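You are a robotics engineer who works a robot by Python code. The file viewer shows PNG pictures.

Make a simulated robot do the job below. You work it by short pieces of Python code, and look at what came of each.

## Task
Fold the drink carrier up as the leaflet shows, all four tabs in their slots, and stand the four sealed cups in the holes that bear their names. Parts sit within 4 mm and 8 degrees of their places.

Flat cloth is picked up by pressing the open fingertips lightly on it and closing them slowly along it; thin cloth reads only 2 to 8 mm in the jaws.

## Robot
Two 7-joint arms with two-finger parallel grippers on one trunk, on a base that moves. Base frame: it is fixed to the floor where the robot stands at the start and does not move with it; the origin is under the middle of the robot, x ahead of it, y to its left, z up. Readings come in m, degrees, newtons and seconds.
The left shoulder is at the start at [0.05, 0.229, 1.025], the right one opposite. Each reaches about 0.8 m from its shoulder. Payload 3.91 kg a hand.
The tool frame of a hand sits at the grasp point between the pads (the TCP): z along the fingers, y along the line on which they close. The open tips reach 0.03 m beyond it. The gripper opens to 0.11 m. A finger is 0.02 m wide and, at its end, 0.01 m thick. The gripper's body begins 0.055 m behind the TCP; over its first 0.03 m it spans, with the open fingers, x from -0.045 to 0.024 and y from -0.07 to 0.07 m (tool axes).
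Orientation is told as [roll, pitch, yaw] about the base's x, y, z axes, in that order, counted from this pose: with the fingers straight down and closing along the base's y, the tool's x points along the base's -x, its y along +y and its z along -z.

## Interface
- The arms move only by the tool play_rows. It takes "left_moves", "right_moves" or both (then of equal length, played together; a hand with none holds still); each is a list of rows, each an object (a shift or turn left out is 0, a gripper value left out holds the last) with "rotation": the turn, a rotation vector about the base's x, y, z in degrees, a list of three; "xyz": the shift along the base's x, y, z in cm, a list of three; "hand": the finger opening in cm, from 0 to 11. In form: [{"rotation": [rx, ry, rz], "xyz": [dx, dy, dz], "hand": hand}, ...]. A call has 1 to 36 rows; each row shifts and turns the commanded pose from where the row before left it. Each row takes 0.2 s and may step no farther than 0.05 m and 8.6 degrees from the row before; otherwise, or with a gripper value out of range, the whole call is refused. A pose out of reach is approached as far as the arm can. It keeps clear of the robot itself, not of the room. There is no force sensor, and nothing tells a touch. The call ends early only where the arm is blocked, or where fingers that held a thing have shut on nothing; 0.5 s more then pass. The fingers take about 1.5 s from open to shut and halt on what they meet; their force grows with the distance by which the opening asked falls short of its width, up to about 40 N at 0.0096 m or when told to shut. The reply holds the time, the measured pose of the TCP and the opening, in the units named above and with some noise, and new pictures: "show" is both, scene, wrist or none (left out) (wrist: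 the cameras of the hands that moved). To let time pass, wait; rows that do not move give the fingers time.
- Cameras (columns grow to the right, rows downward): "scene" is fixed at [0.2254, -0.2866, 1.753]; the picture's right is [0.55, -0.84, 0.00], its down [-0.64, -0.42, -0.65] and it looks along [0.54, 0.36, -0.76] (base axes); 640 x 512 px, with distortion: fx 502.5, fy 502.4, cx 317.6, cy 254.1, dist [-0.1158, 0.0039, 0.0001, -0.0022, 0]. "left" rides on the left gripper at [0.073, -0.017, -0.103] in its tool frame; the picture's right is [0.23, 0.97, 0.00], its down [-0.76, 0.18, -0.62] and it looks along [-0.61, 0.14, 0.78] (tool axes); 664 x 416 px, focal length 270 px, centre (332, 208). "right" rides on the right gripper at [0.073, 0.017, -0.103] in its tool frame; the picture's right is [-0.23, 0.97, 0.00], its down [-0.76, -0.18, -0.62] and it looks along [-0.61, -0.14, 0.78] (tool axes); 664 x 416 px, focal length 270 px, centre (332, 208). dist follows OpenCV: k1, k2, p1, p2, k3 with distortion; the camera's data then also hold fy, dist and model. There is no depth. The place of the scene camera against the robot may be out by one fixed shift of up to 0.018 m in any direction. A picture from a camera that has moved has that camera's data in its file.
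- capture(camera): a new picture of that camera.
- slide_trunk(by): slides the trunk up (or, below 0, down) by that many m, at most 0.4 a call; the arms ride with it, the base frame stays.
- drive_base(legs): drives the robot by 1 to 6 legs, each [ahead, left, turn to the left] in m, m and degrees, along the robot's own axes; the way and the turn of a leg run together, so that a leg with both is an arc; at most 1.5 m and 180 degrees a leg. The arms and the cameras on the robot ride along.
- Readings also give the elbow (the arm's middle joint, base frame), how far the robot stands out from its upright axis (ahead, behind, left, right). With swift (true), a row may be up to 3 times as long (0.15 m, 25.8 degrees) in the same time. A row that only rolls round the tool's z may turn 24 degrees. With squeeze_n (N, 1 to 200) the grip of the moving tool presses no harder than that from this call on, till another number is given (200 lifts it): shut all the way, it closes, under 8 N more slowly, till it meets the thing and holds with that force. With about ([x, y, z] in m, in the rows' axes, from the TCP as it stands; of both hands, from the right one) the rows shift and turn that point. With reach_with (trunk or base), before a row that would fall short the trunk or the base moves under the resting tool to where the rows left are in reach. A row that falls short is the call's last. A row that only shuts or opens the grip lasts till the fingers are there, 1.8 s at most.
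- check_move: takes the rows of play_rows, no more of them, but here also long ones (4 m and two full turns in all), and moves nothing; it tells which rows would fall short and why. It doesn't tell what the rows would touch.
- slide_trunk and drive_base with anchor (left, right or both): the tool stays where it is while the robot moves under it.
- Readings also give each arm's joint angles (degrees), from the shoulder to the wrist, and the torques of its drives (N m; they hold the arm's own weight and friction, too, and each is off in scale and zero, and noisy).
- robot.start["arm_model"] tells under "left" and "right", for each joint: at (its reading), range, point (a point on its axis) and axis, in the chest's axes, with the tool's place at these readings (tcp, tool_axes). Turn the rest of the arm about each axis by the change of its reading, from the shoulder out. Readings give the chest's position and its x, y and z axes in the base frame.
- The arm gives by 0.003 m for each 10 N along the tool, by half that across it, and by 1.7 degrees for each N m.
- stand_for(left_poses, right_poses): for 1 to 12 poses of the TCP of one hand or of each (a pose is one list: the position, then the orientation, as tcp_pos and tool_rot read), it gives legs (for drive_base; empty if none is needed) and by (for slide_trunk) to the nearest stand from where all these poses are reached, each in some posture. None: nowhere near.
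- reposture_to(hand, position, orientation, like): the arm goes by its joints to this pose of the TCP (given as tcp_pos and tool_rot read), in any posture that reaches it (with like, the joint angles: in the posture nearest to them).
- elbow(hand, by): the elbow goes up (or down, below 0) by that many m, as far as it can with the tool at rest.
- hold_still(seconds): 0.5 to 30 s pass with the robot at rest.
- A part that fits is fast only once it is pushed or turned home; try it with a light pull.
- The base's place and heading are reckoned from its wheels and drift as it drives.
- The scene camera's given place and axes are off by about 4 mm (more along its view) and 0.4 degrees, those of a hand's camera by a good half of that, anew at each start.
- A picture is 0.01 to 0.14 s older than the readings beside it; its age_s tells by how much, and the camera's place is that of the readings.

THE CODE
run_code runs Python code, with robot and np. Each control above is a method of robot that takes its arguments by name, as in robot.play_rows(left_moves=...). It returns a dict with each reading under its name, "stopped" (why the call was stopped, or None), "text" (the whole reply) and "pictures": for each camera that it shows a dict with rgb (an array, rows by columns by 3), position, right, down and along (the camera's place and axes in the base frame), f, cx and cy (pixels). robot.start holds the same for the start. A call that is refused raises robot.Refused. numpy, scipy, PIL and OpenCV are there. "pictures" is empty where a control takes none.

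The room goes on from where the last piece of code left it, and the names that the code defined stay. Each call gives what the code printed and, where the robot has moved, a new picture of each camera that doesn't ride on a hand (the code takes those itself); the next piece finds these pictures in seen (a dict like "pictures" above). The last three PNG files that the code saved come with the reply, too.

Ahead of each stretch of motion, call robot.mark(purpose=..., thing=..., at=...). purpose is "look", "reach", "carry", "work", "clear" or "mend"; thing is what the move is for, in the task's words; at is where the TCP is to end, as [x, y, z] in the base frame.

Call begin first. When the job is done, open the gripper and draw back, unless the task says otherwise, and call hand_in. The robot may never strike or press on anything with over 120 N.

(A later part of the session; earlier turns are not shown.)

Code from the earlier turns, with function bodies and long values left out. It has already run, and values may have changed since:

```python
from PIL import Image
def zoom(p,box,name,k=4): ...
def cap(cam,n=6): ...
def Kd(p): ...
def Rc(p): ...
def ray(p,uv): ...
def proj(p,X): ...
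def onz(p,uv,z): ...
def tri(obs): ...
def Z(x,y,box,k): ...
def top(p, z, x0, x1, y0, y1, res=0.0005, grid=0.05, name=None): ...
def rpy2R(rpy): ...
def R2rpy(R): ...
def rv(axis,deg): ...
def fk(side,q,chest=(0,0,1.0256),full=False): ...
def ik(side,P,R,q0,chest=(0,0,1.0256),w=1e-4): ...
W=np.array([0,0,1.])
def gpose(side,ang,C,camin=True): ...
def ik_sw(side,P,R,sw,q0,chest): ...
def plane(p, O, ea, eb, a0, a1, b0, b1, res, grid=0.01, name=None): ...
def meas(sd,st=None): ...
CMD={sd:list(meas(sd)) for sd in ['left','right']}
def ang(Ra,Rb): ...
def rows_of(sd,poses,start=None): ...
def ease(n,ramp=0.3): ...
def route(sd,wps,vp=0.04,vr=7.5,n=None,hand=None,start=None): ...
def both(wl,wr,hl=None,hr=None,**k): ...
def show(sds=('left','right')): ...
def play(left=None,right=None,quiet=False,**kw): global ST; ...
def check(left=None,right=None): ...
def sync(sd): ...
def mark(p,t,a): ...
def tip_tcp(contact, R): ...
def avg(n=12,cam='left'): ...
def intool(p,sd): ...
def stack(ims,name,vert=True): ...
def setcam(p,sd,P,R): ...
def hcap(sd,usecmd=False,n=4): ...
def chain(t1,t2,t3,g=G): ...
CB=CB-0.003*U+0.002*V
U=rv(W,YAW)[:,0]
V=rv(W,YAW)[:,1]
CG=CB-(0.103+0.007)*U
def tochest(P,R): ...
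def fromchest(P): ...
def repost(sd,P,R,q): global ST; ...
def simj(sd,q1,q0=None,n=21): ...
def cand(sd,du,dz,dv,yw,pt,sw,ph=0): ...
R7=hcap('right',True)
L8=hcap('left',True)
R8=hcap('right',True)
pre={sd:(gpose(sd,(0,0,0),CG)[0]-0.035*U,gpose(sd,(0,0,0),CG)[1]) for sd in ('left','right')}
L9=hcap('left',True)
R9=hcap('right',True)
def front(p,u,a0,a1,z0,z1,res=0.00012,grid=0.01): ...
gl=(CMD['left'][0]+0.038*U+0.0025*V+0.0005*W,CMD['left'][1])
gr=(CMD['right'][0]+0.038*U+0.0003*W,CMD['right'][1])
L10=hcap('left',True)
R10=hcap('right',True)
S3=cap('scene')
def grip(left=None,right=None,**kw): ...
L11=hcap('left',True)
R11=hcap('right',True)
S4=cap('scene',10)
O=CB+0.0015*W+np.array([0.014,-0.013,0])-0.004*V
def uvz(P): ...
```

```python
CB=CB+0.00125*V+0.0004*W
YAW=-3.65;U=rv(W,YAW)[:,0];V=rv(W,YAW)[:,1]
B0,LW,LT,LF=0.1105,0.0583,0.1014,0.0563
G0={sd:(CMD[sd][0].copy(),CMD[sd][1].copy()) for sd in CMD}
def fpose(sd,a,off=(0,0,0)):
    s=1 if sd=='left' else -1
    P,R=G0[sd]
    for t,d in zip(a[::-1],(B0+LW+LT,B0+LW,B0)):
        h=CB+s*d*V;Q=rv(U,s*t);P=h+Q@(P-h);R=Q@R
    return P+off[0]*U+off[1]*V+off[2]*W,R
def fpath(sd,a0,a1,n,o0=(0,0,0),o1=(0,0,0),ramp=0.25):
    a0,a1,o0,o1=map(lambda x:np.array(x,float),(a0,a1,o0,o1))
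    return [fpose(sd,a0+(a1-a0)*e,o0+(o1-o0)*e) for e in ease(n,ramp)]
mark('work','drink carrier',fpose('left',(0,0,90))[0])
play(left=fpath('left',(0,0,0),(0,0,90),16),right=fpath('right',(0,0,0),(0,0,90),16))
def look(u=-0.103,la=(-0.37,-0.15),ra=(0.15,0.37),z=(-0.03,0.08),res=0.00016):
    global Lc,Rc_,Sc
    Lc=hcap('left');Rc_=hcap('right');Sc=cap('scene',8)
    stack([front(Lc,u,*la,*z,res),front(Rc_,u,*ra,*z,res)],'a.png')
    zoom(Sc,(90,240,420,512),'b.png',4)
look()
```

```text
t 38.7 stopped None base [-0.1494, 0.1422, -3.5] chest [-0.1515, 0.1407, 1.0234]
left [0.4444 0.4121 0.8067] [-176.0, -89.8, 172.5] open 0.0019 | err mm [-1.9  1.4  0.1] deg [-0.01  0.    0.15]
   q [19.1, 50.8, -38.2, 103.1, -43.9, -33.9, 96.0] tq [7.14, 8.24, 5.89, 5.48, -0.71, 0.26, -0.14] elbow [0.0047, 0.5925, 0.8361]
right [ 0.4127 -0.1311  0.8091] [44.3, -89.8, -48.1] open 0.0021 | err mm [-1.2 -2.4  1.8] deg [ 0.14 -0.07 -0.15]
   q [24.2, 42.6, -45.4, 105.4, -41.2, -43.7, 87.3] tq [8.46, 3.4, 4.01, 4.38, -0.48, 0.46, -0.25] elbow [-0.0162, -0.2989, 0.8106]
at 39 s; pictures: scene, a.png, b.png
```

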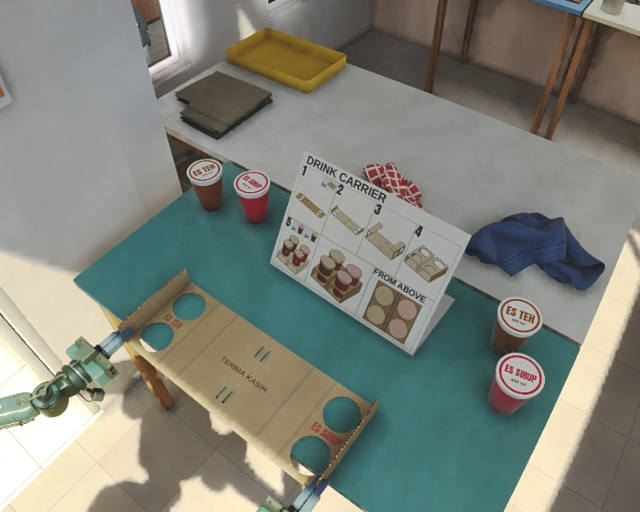

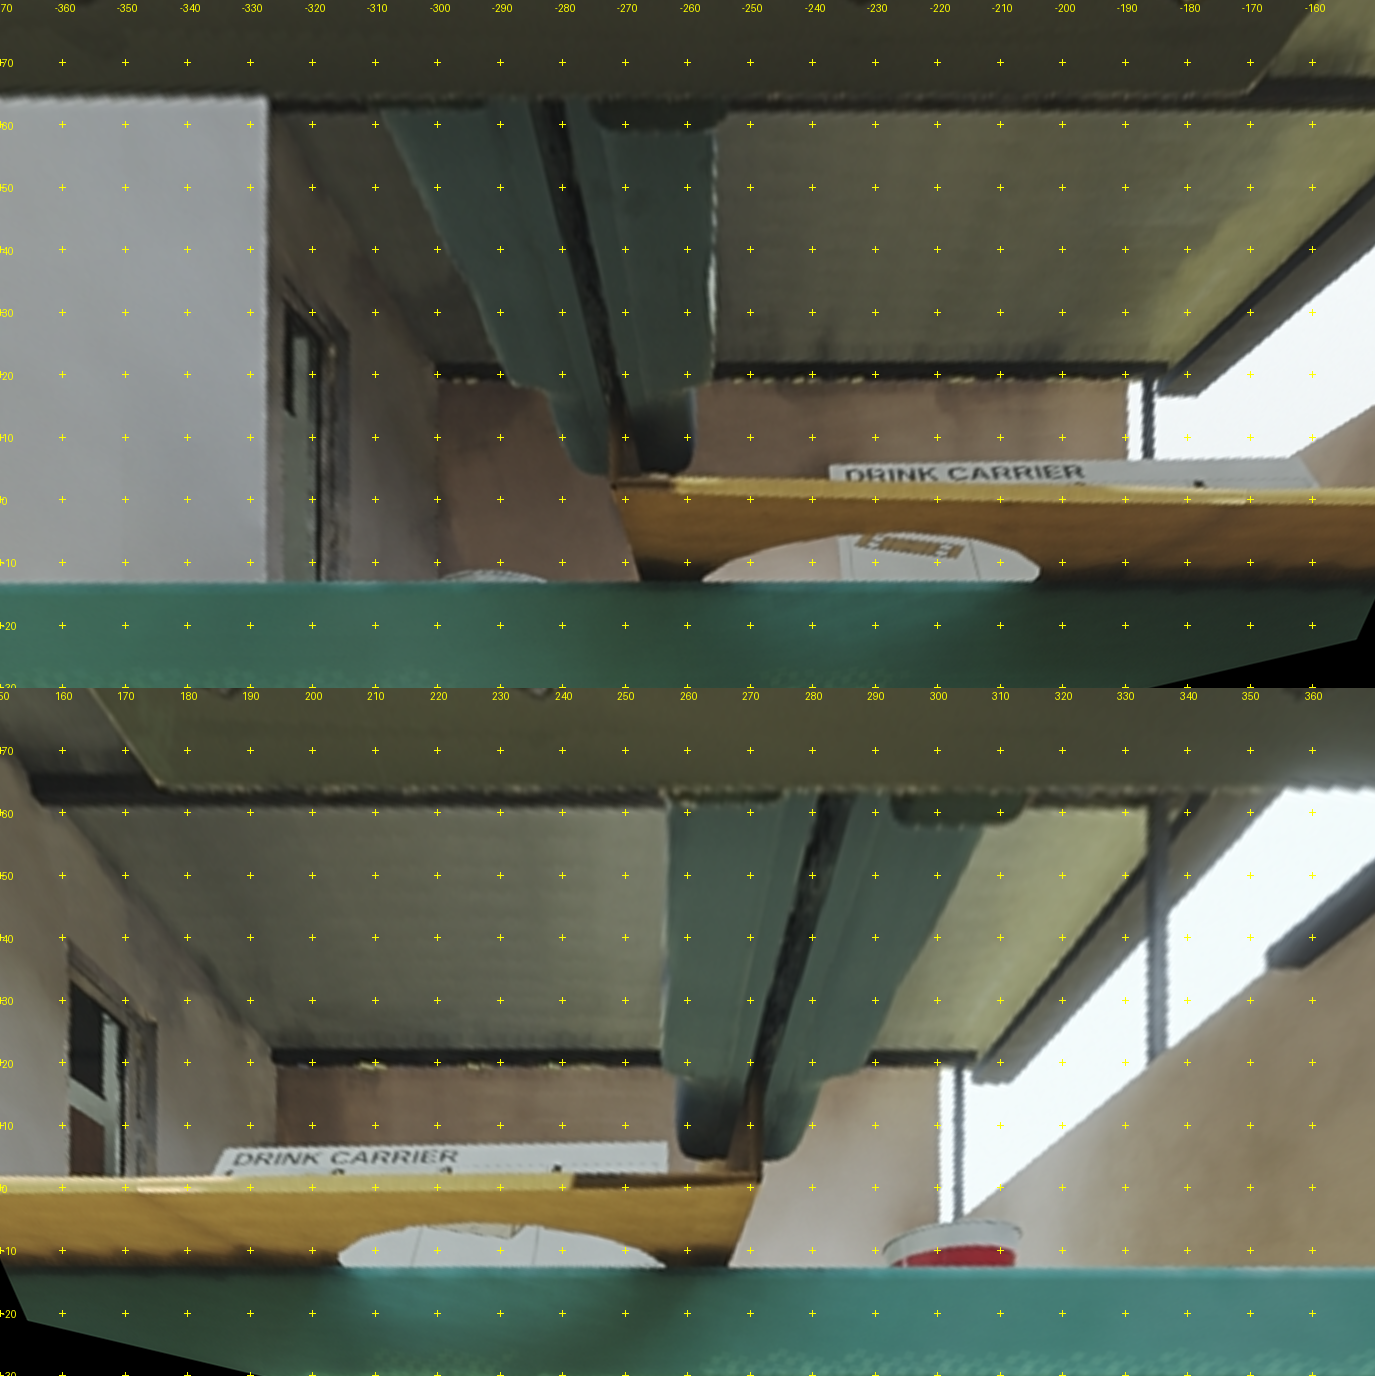

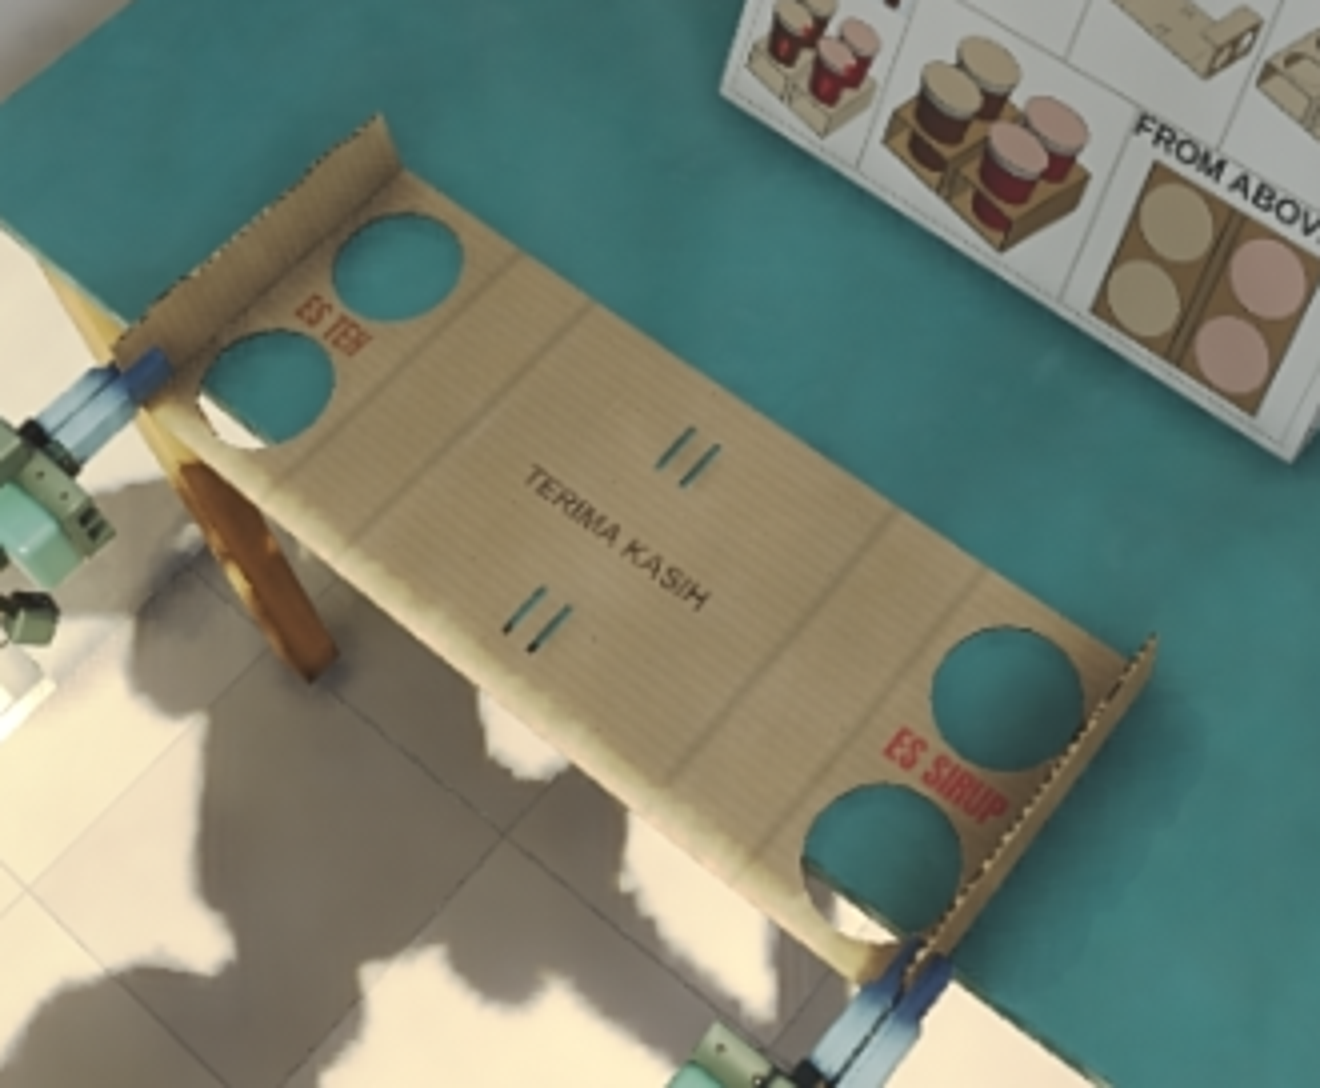

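```python
mark('work','drink carrier',fpose('left',(0,90,90))[0])
play(left=fpath('left',(0,0,90),(0,90,90),18),right=fpath('right',(0,0,90),(0,90,90),18))
look(la=(-0.24,0.03),ra=(-0.03,0.24),z=(-0.02,0.12),res=0.0002)
```

```text
t 42.7 stopped None base [-0.1494, 0.1422, -3.5] chest [-0.1518, 0.1385, 1.0245]
left [0.4369 0.2864 0.8852] [90.3, 0.3, -93.9] open 0.0015 | err mm [-1.3  1.4  2. ] deg [ 0.28 -0.32 -0.05]
   q [52.4, 46.4, -71.8, 113.0, -27.3, -61.9, -0.5] tq [8.57, 3.24, 6.5, 3.63, -0.28, 0.0, -0.1] elbow [0.1101, 0.567, 0.8904]
right [ 0.4208 -0.0009  0.8845] [-90.4, 0.2, 86.0] open 0.0019 | err mm [-1.2  1.2  1.1] deg [-0.23 -0.39 -0.15]
   q [56.2, 33.4, -76.6, 108.7, -27.6, -71.9, -3.2] tq [10.24, 0.38, 4.8, 1.71, -0.1, 0.03, -0.12] elbow [0.1011, -0.2603, 0.8801]
at 43 s; pictures: scene, a.png, b.png
```

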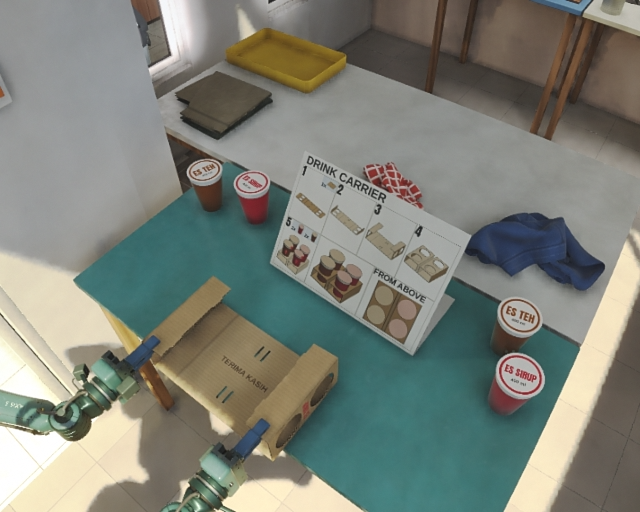

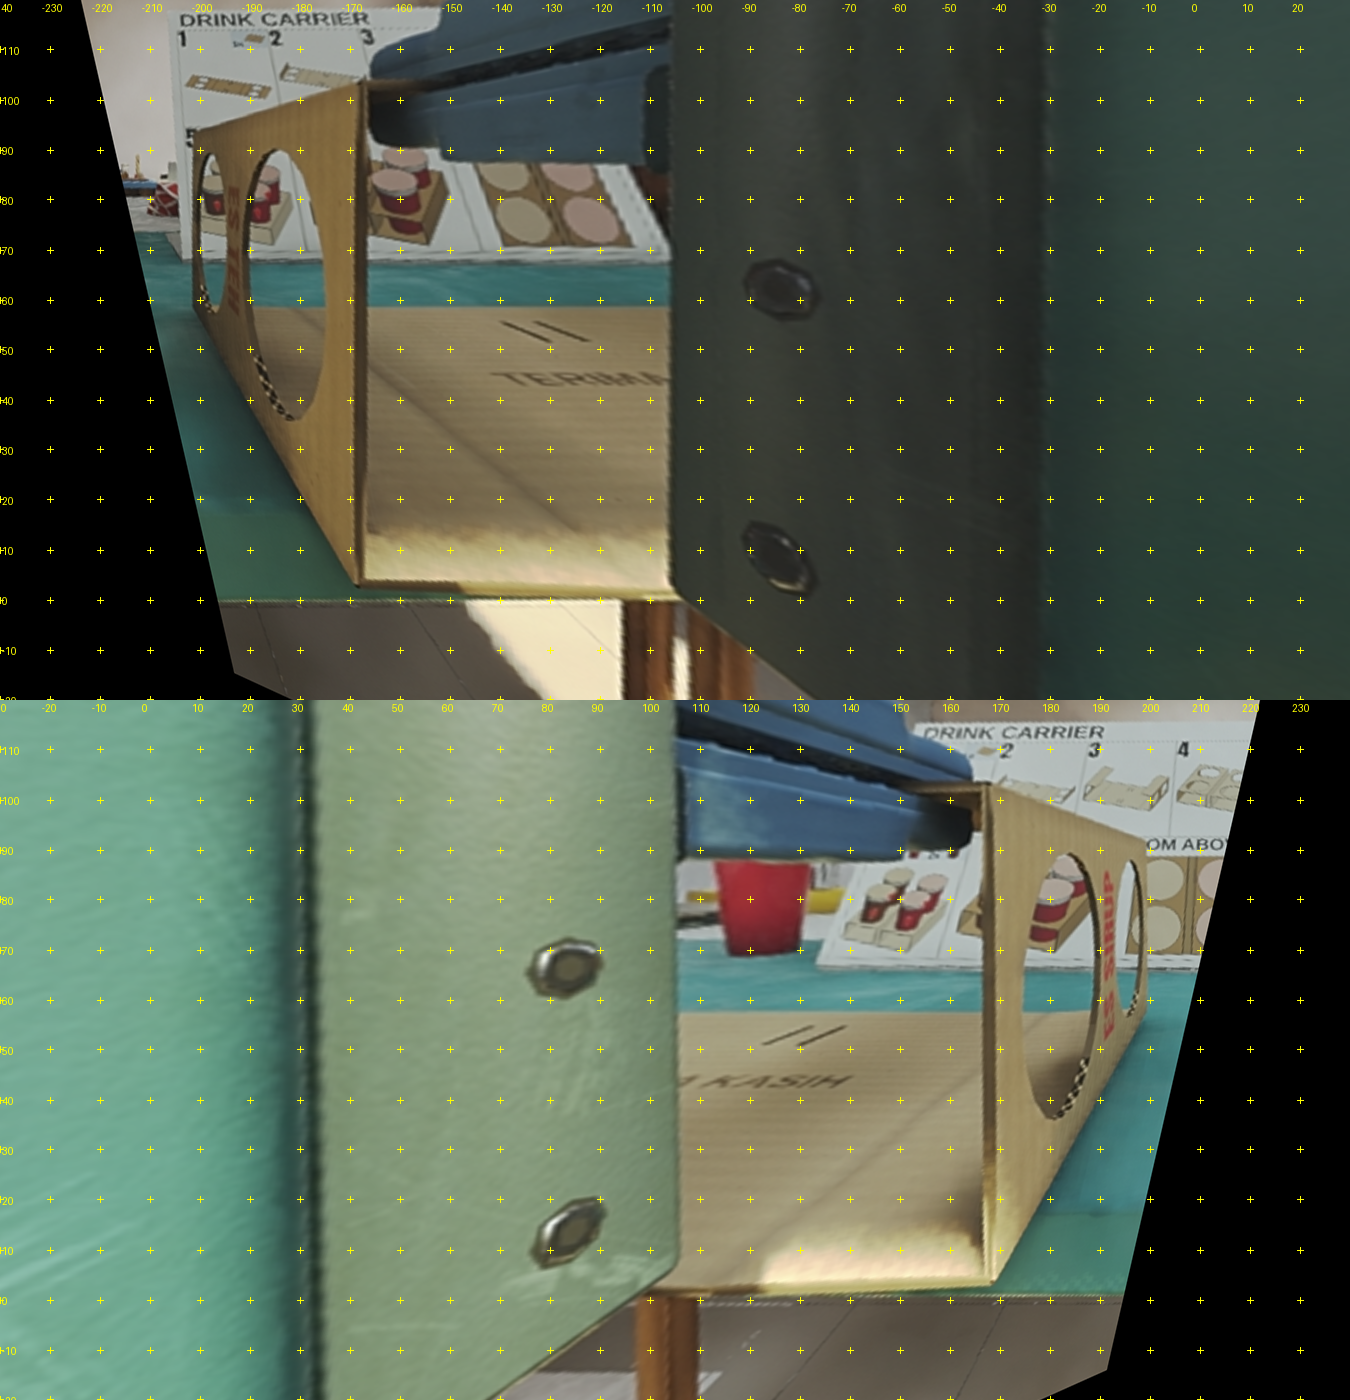

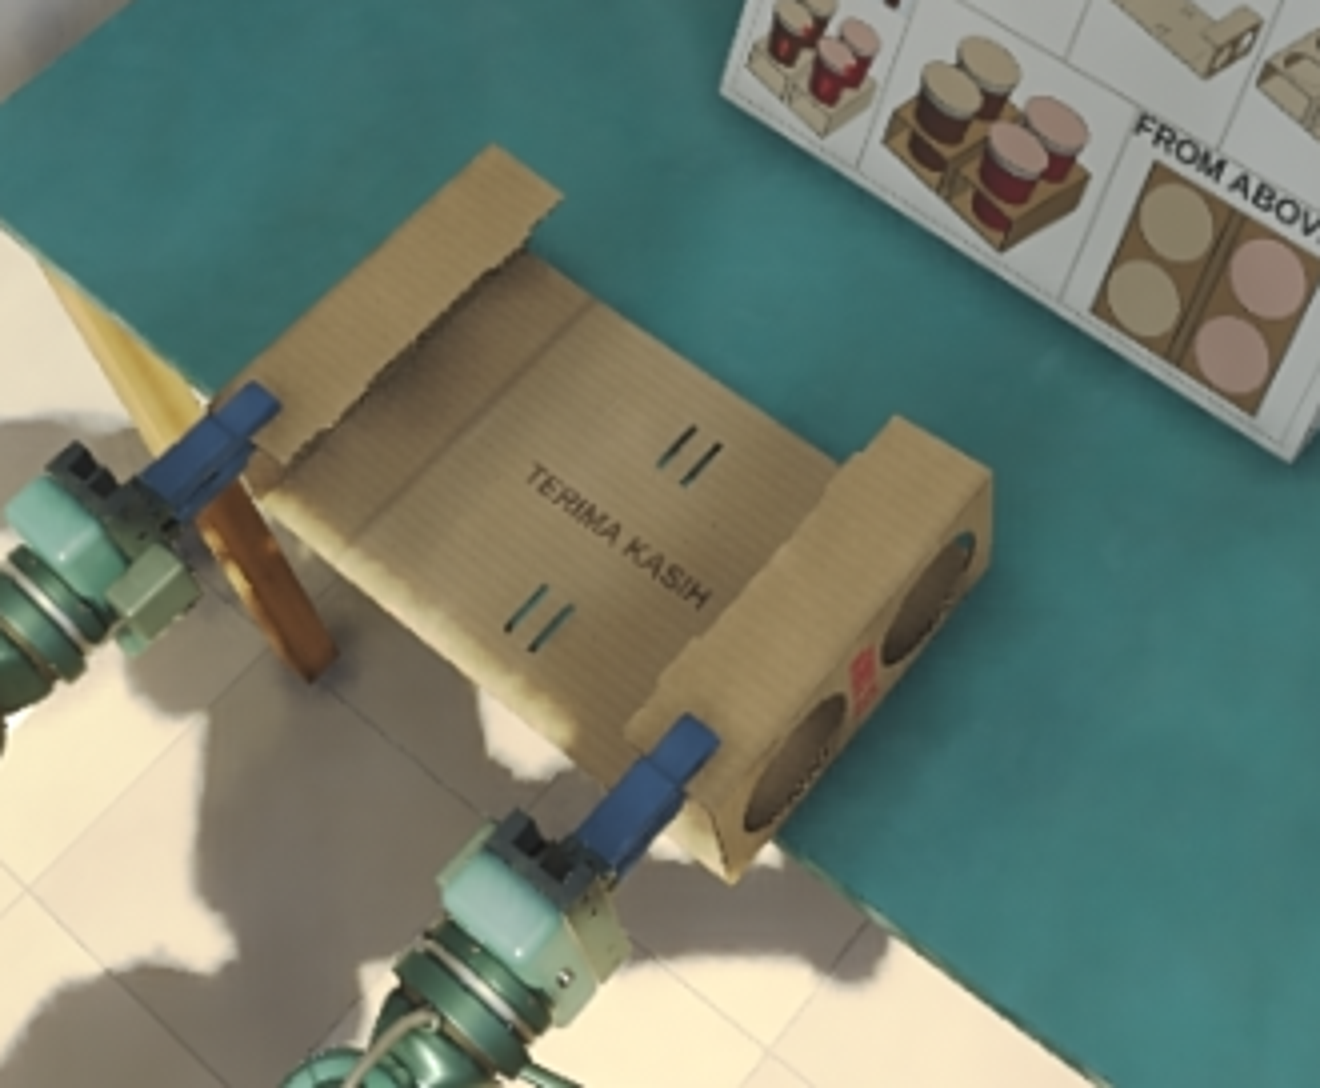

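```python
pl=fpath('left',(0,90,90),(84,90,90),18)
pr=fpath('right',(0,90,90),(0,90,90),4,(0,0,0),(0,0,-0.004));pr=pr+[pr[-1]]*14
if check(left=pl+[fpose('left',(92,90,90))],right=pr+[pr[-1]]):
    mark('work','drink carrier',fpose('left',(90,90,90))[0])
    play(left=pl,right=pr)
    look(la=(-0.15,0.12),ra=(-0.03,0.24),z=(-0.02,0.12),res=0.0002)
    Image.fromarray(Lc['rgb'][::-1,::-1]).resize((1328,832),Image.BICUBIC).save('c.png')
```

```text
every row is in reach
t 47.0 stopped None base [-0.1494, 0.1422, -3.5] chest [-0.1512, 0.1393, 1.0229]
left [0.4297 0.1538 0.8266] [92.2, 83.8, -91.5] open 0.0015 | err mm [-0.2 -0.6  0.7] deg [-0.22 -0.42 -0.02]
   q [67.8, 22.7, -100.0, 97.7, -26.4, -80.0, -68.9] tq [10.88, 2.37, 8.63, 2.18, -1.01, -0.36, -0.05] elbow [0.1855, 0.4509, 0.9087]
right [ 0.421  -0.0012  0.8833] [-90.3, 0.2, 86.0] open 0.0019 | err mm [-1.   0.9  3.9] deg [-0.22 -0.29 -0.15]
   q [56.0, 33.3, -76.6, 108.5, -28.0, -71.7, -2.9] tq [8.17, 0.5, 3.09, 1.27, 0.31, -0.15, 0.02] elbow [0.0993, -0.257, 0.8809]
at 47 s; pictures: scene, a.png, b.png, c.png
```

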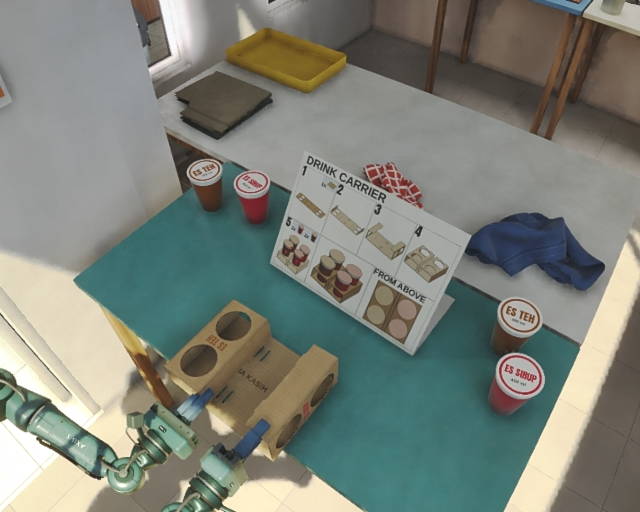

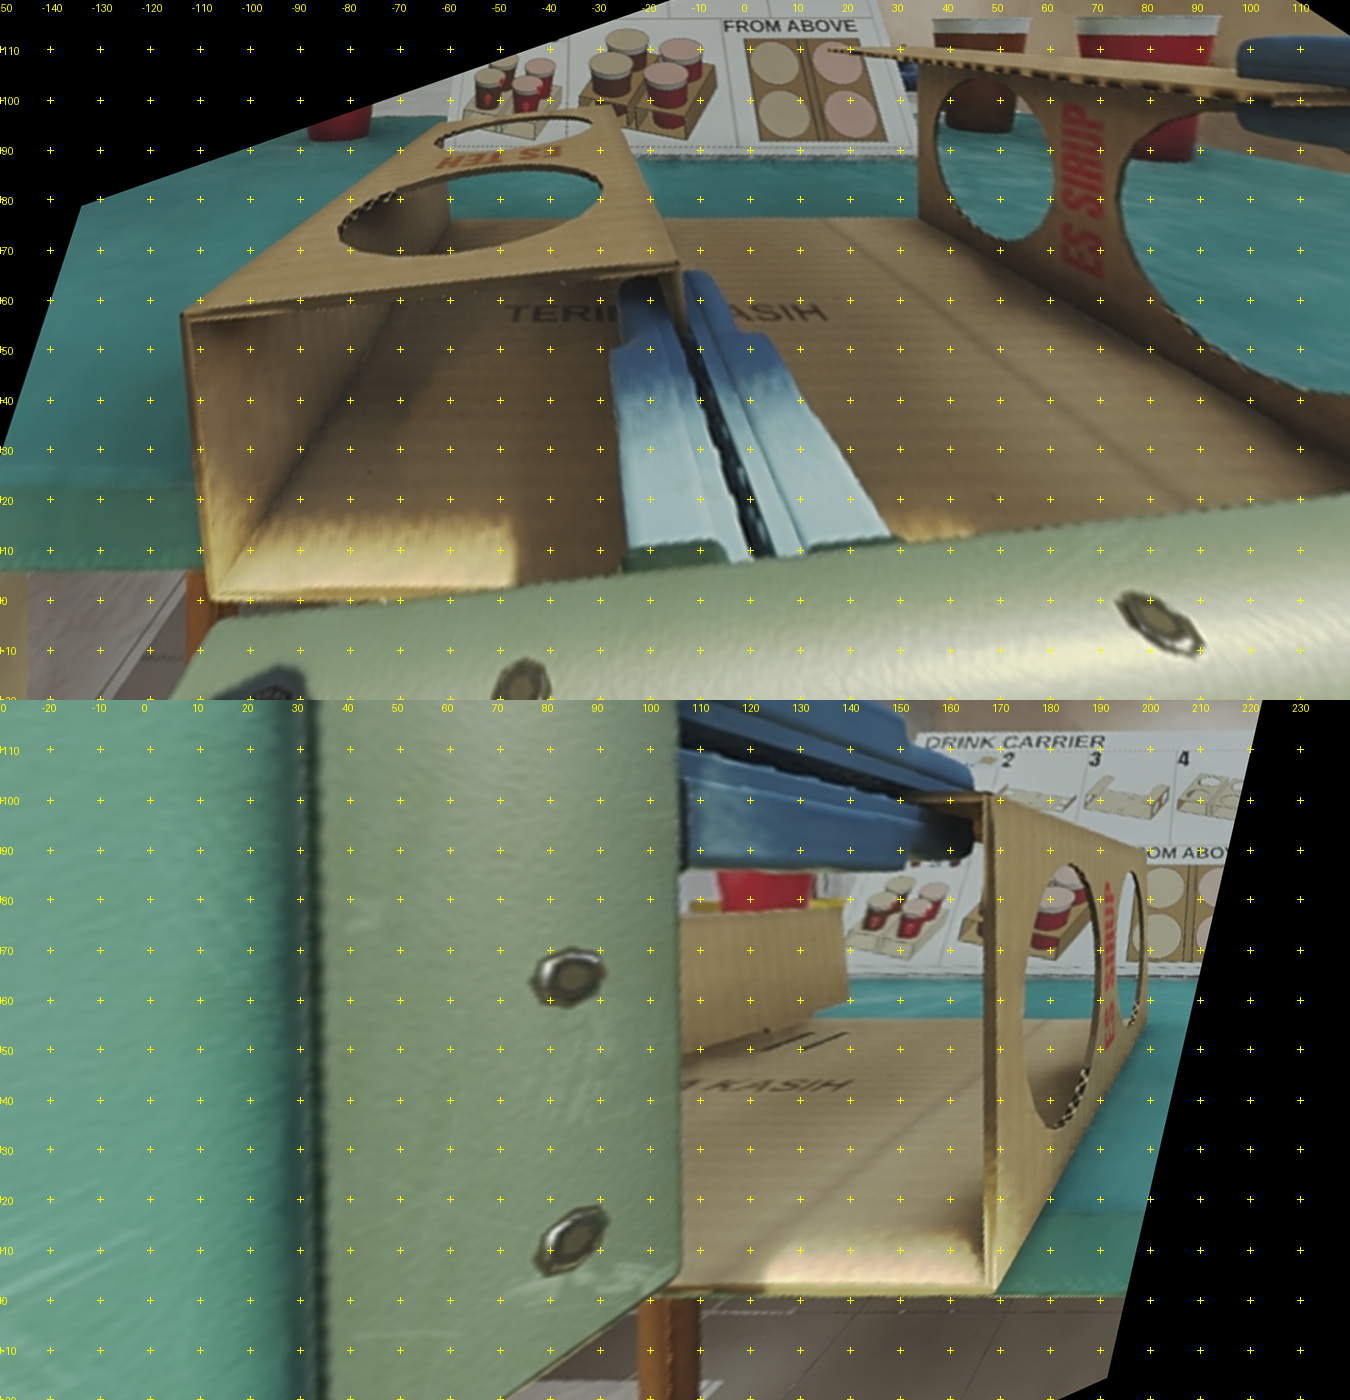

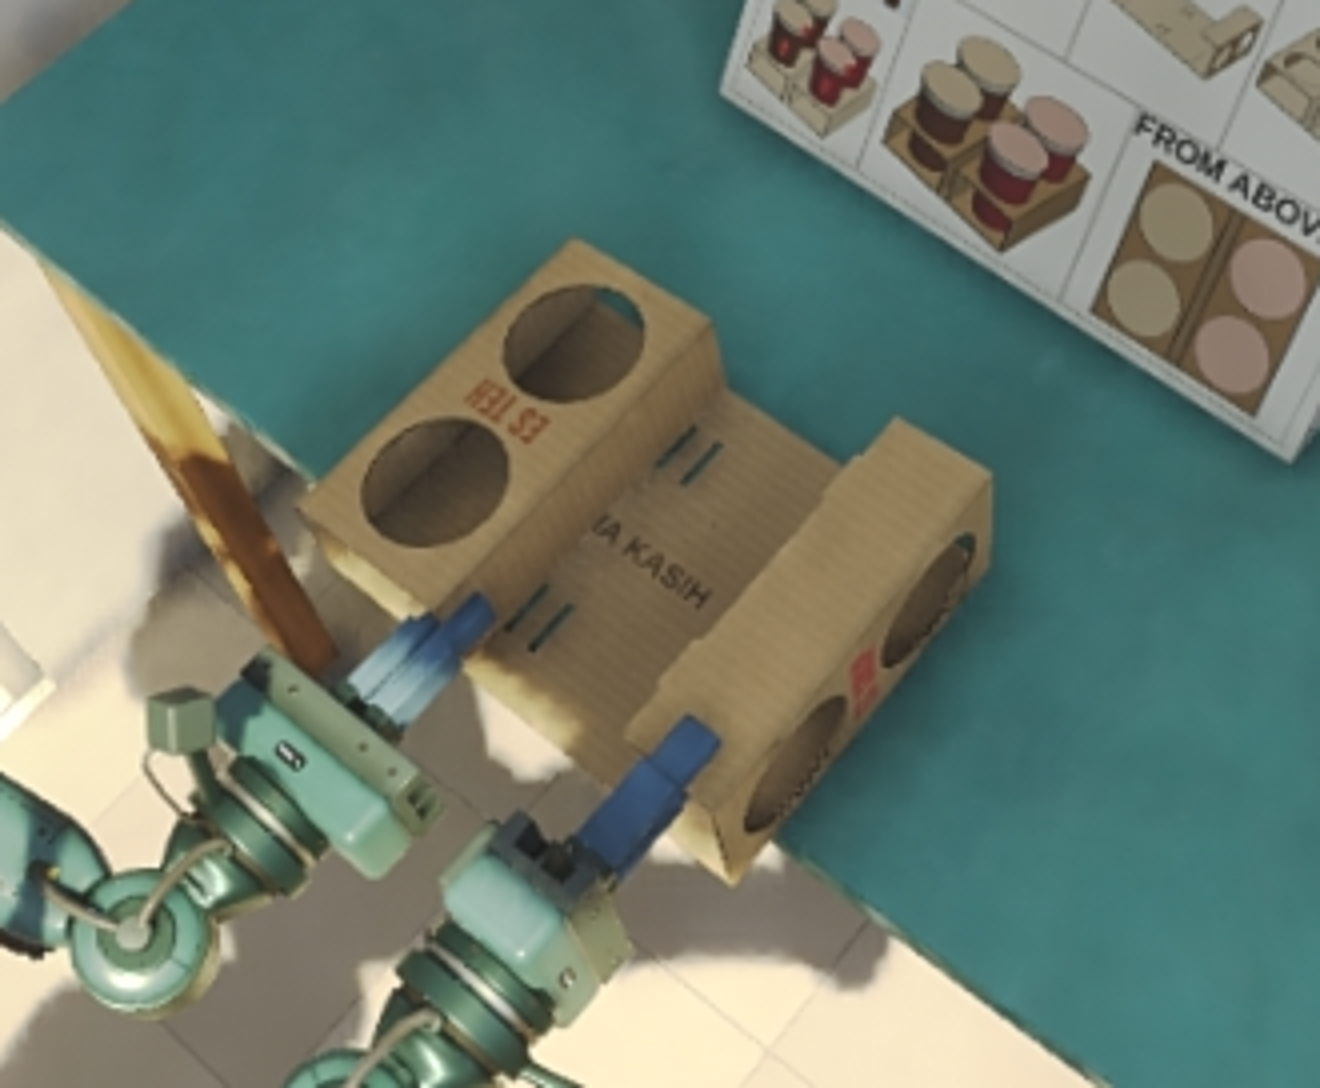

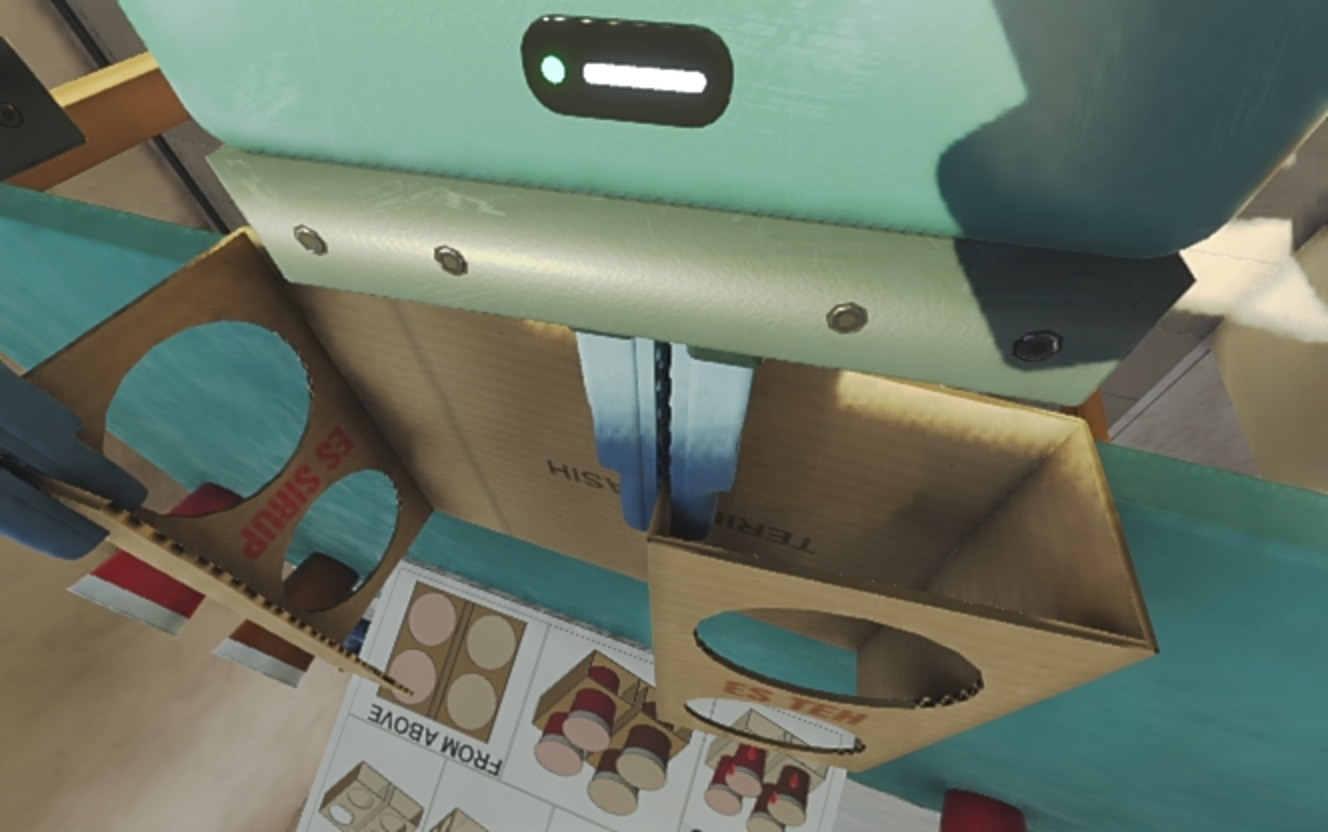

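```python
plane(Lc,CB+0.0015*W,-V,U,-0.13,0.18,-0.11,0.12,0.0002,0.01,'a.png')
print(uvz(Lc['tcp']),uvz(CMD['left'][0]), 'tab',uvz(Lc['tcp']-0.034*Lc['R'][:,0]))
stack([plane(Rc_,CB+0.009*V,U,W,-0.02,0.12,-0.015,0.03,0.0001,0.005),plane(Rc_,CB+0.0015*W,U,V,-0.02,0.12,-0.03,0.04,0.0001,0.005)],'b.png')
```

```text
[-108.2   12.2   43.9] [-108.    13.3   44. ] tab [-108.1    8.5   10.1]
at 47 s; pictures: a.png, b.png
```

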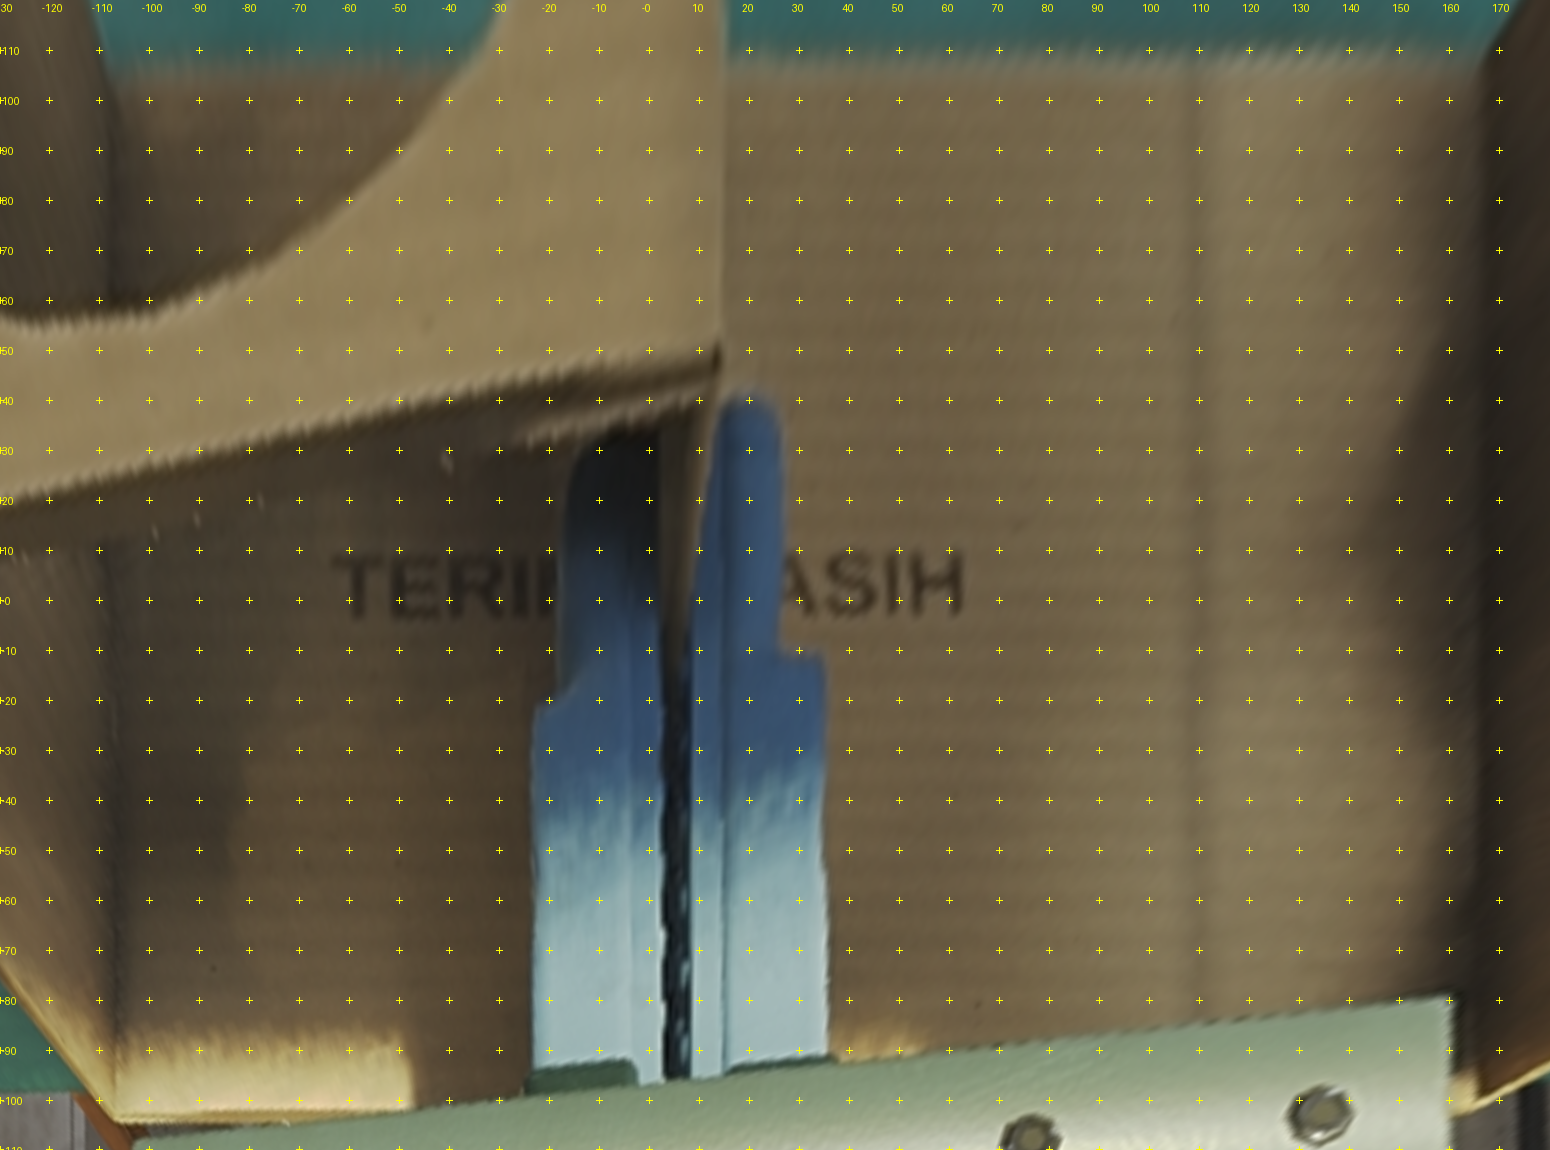

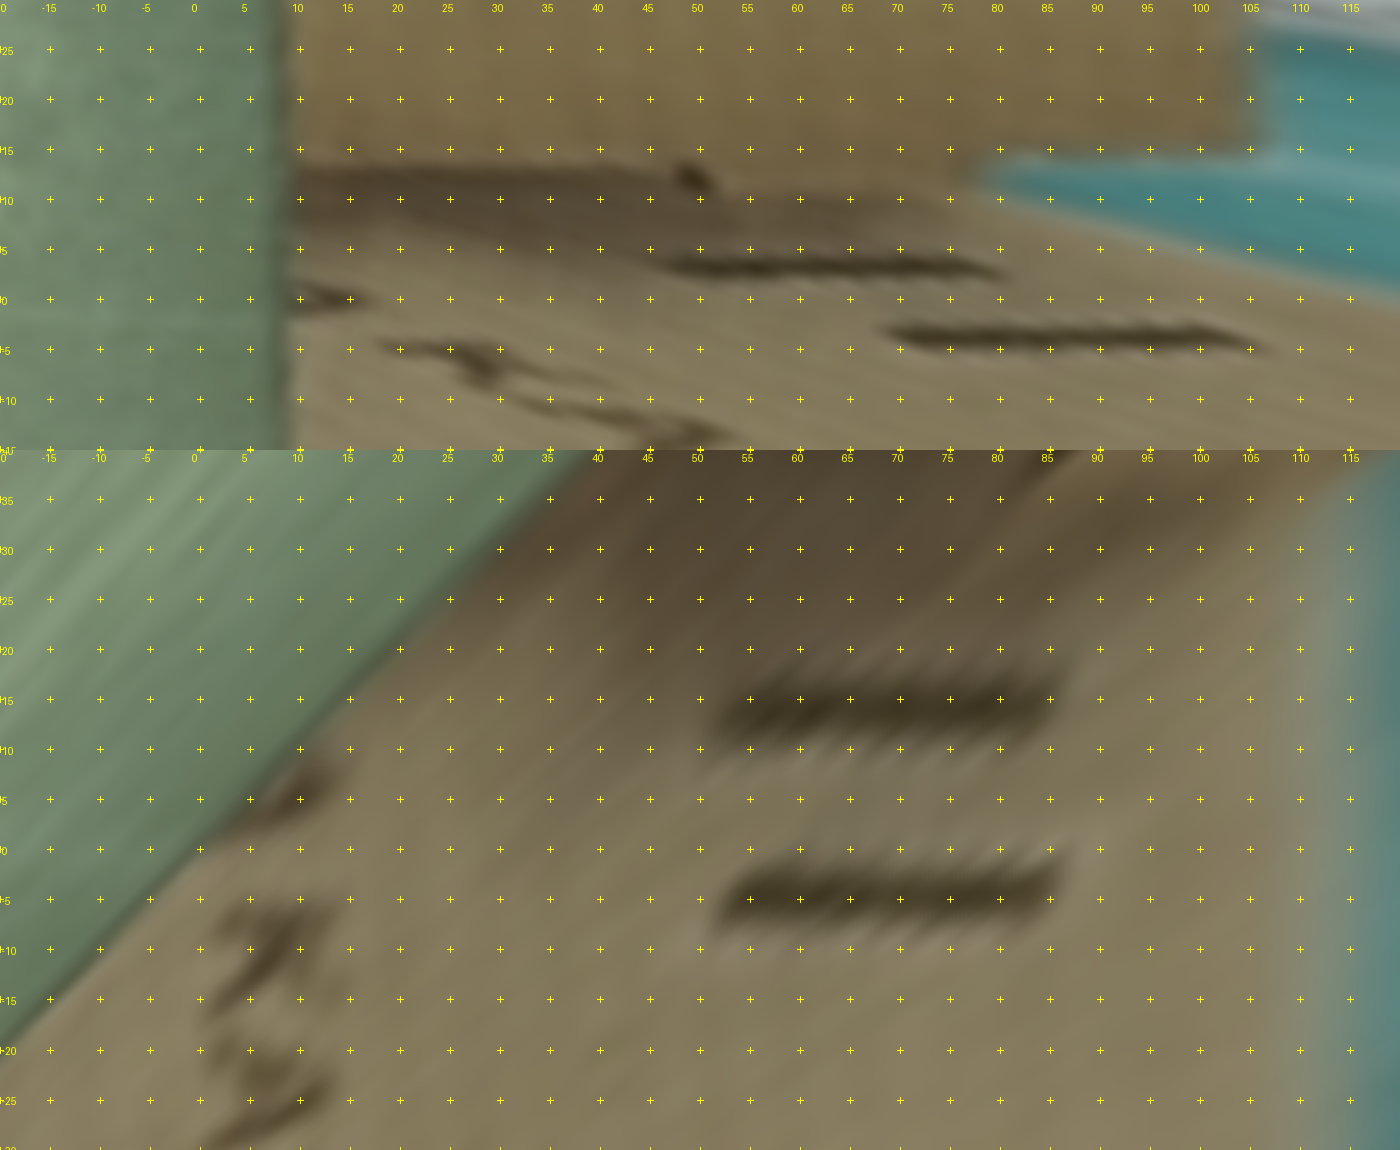

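```python
oL=np.array([0,0.0008,-0.0015])
play(left=fpath('left',(84,90,90),(90,90,90),7,(0,0,0),oL))
def look2():
    global Lc,Rc_,Sc
    Lc=hcap('left');Rc_=hcap('right');Sc=cap('scene',8)
    front(Lc,-0.103,-0.15,0.12,-0.02,0.12,0.0002).save('a.png')
    q=dict(Rfix);q['rgb']=Rc_['rgb']
    plane(q,CB+0.009*V,U,W,-0.02,0.12,-0.015,0.07,0.0001,0.005,'b.png')
    zoom(Sc,(160,290,310,440),'c.png',8)
    print(uvz(Lc['tcp']),uvz(CMD['left'][0]))
Rfix=Rc_
look2()
```

```text
t 48.7 stopped None base [-0.1494, 0.1422, -3.5] chest [-0.1513, 0.1393, 1.0232]
left [0.4301 0.1512 0.8155] [120.9, 89.4, -62.6] open 0.0015 | err mm [0.4 0.1 1.5] deg [-0.55 -0.48  0.15]
   q [68.6, 21.3, -102.8, 95.8, -26.3, -80.5, -71.8] tq [10.91, 2.06, 8.28, 2.0, -0.44, -0.54, -0.21] elbow [0.1884, 0.4426, 0.9102]
[-108.2    9.9   33.8] [-108.    10.    32.1]
at 49 s; pictures: scene, a.png, b.png, c.png
```

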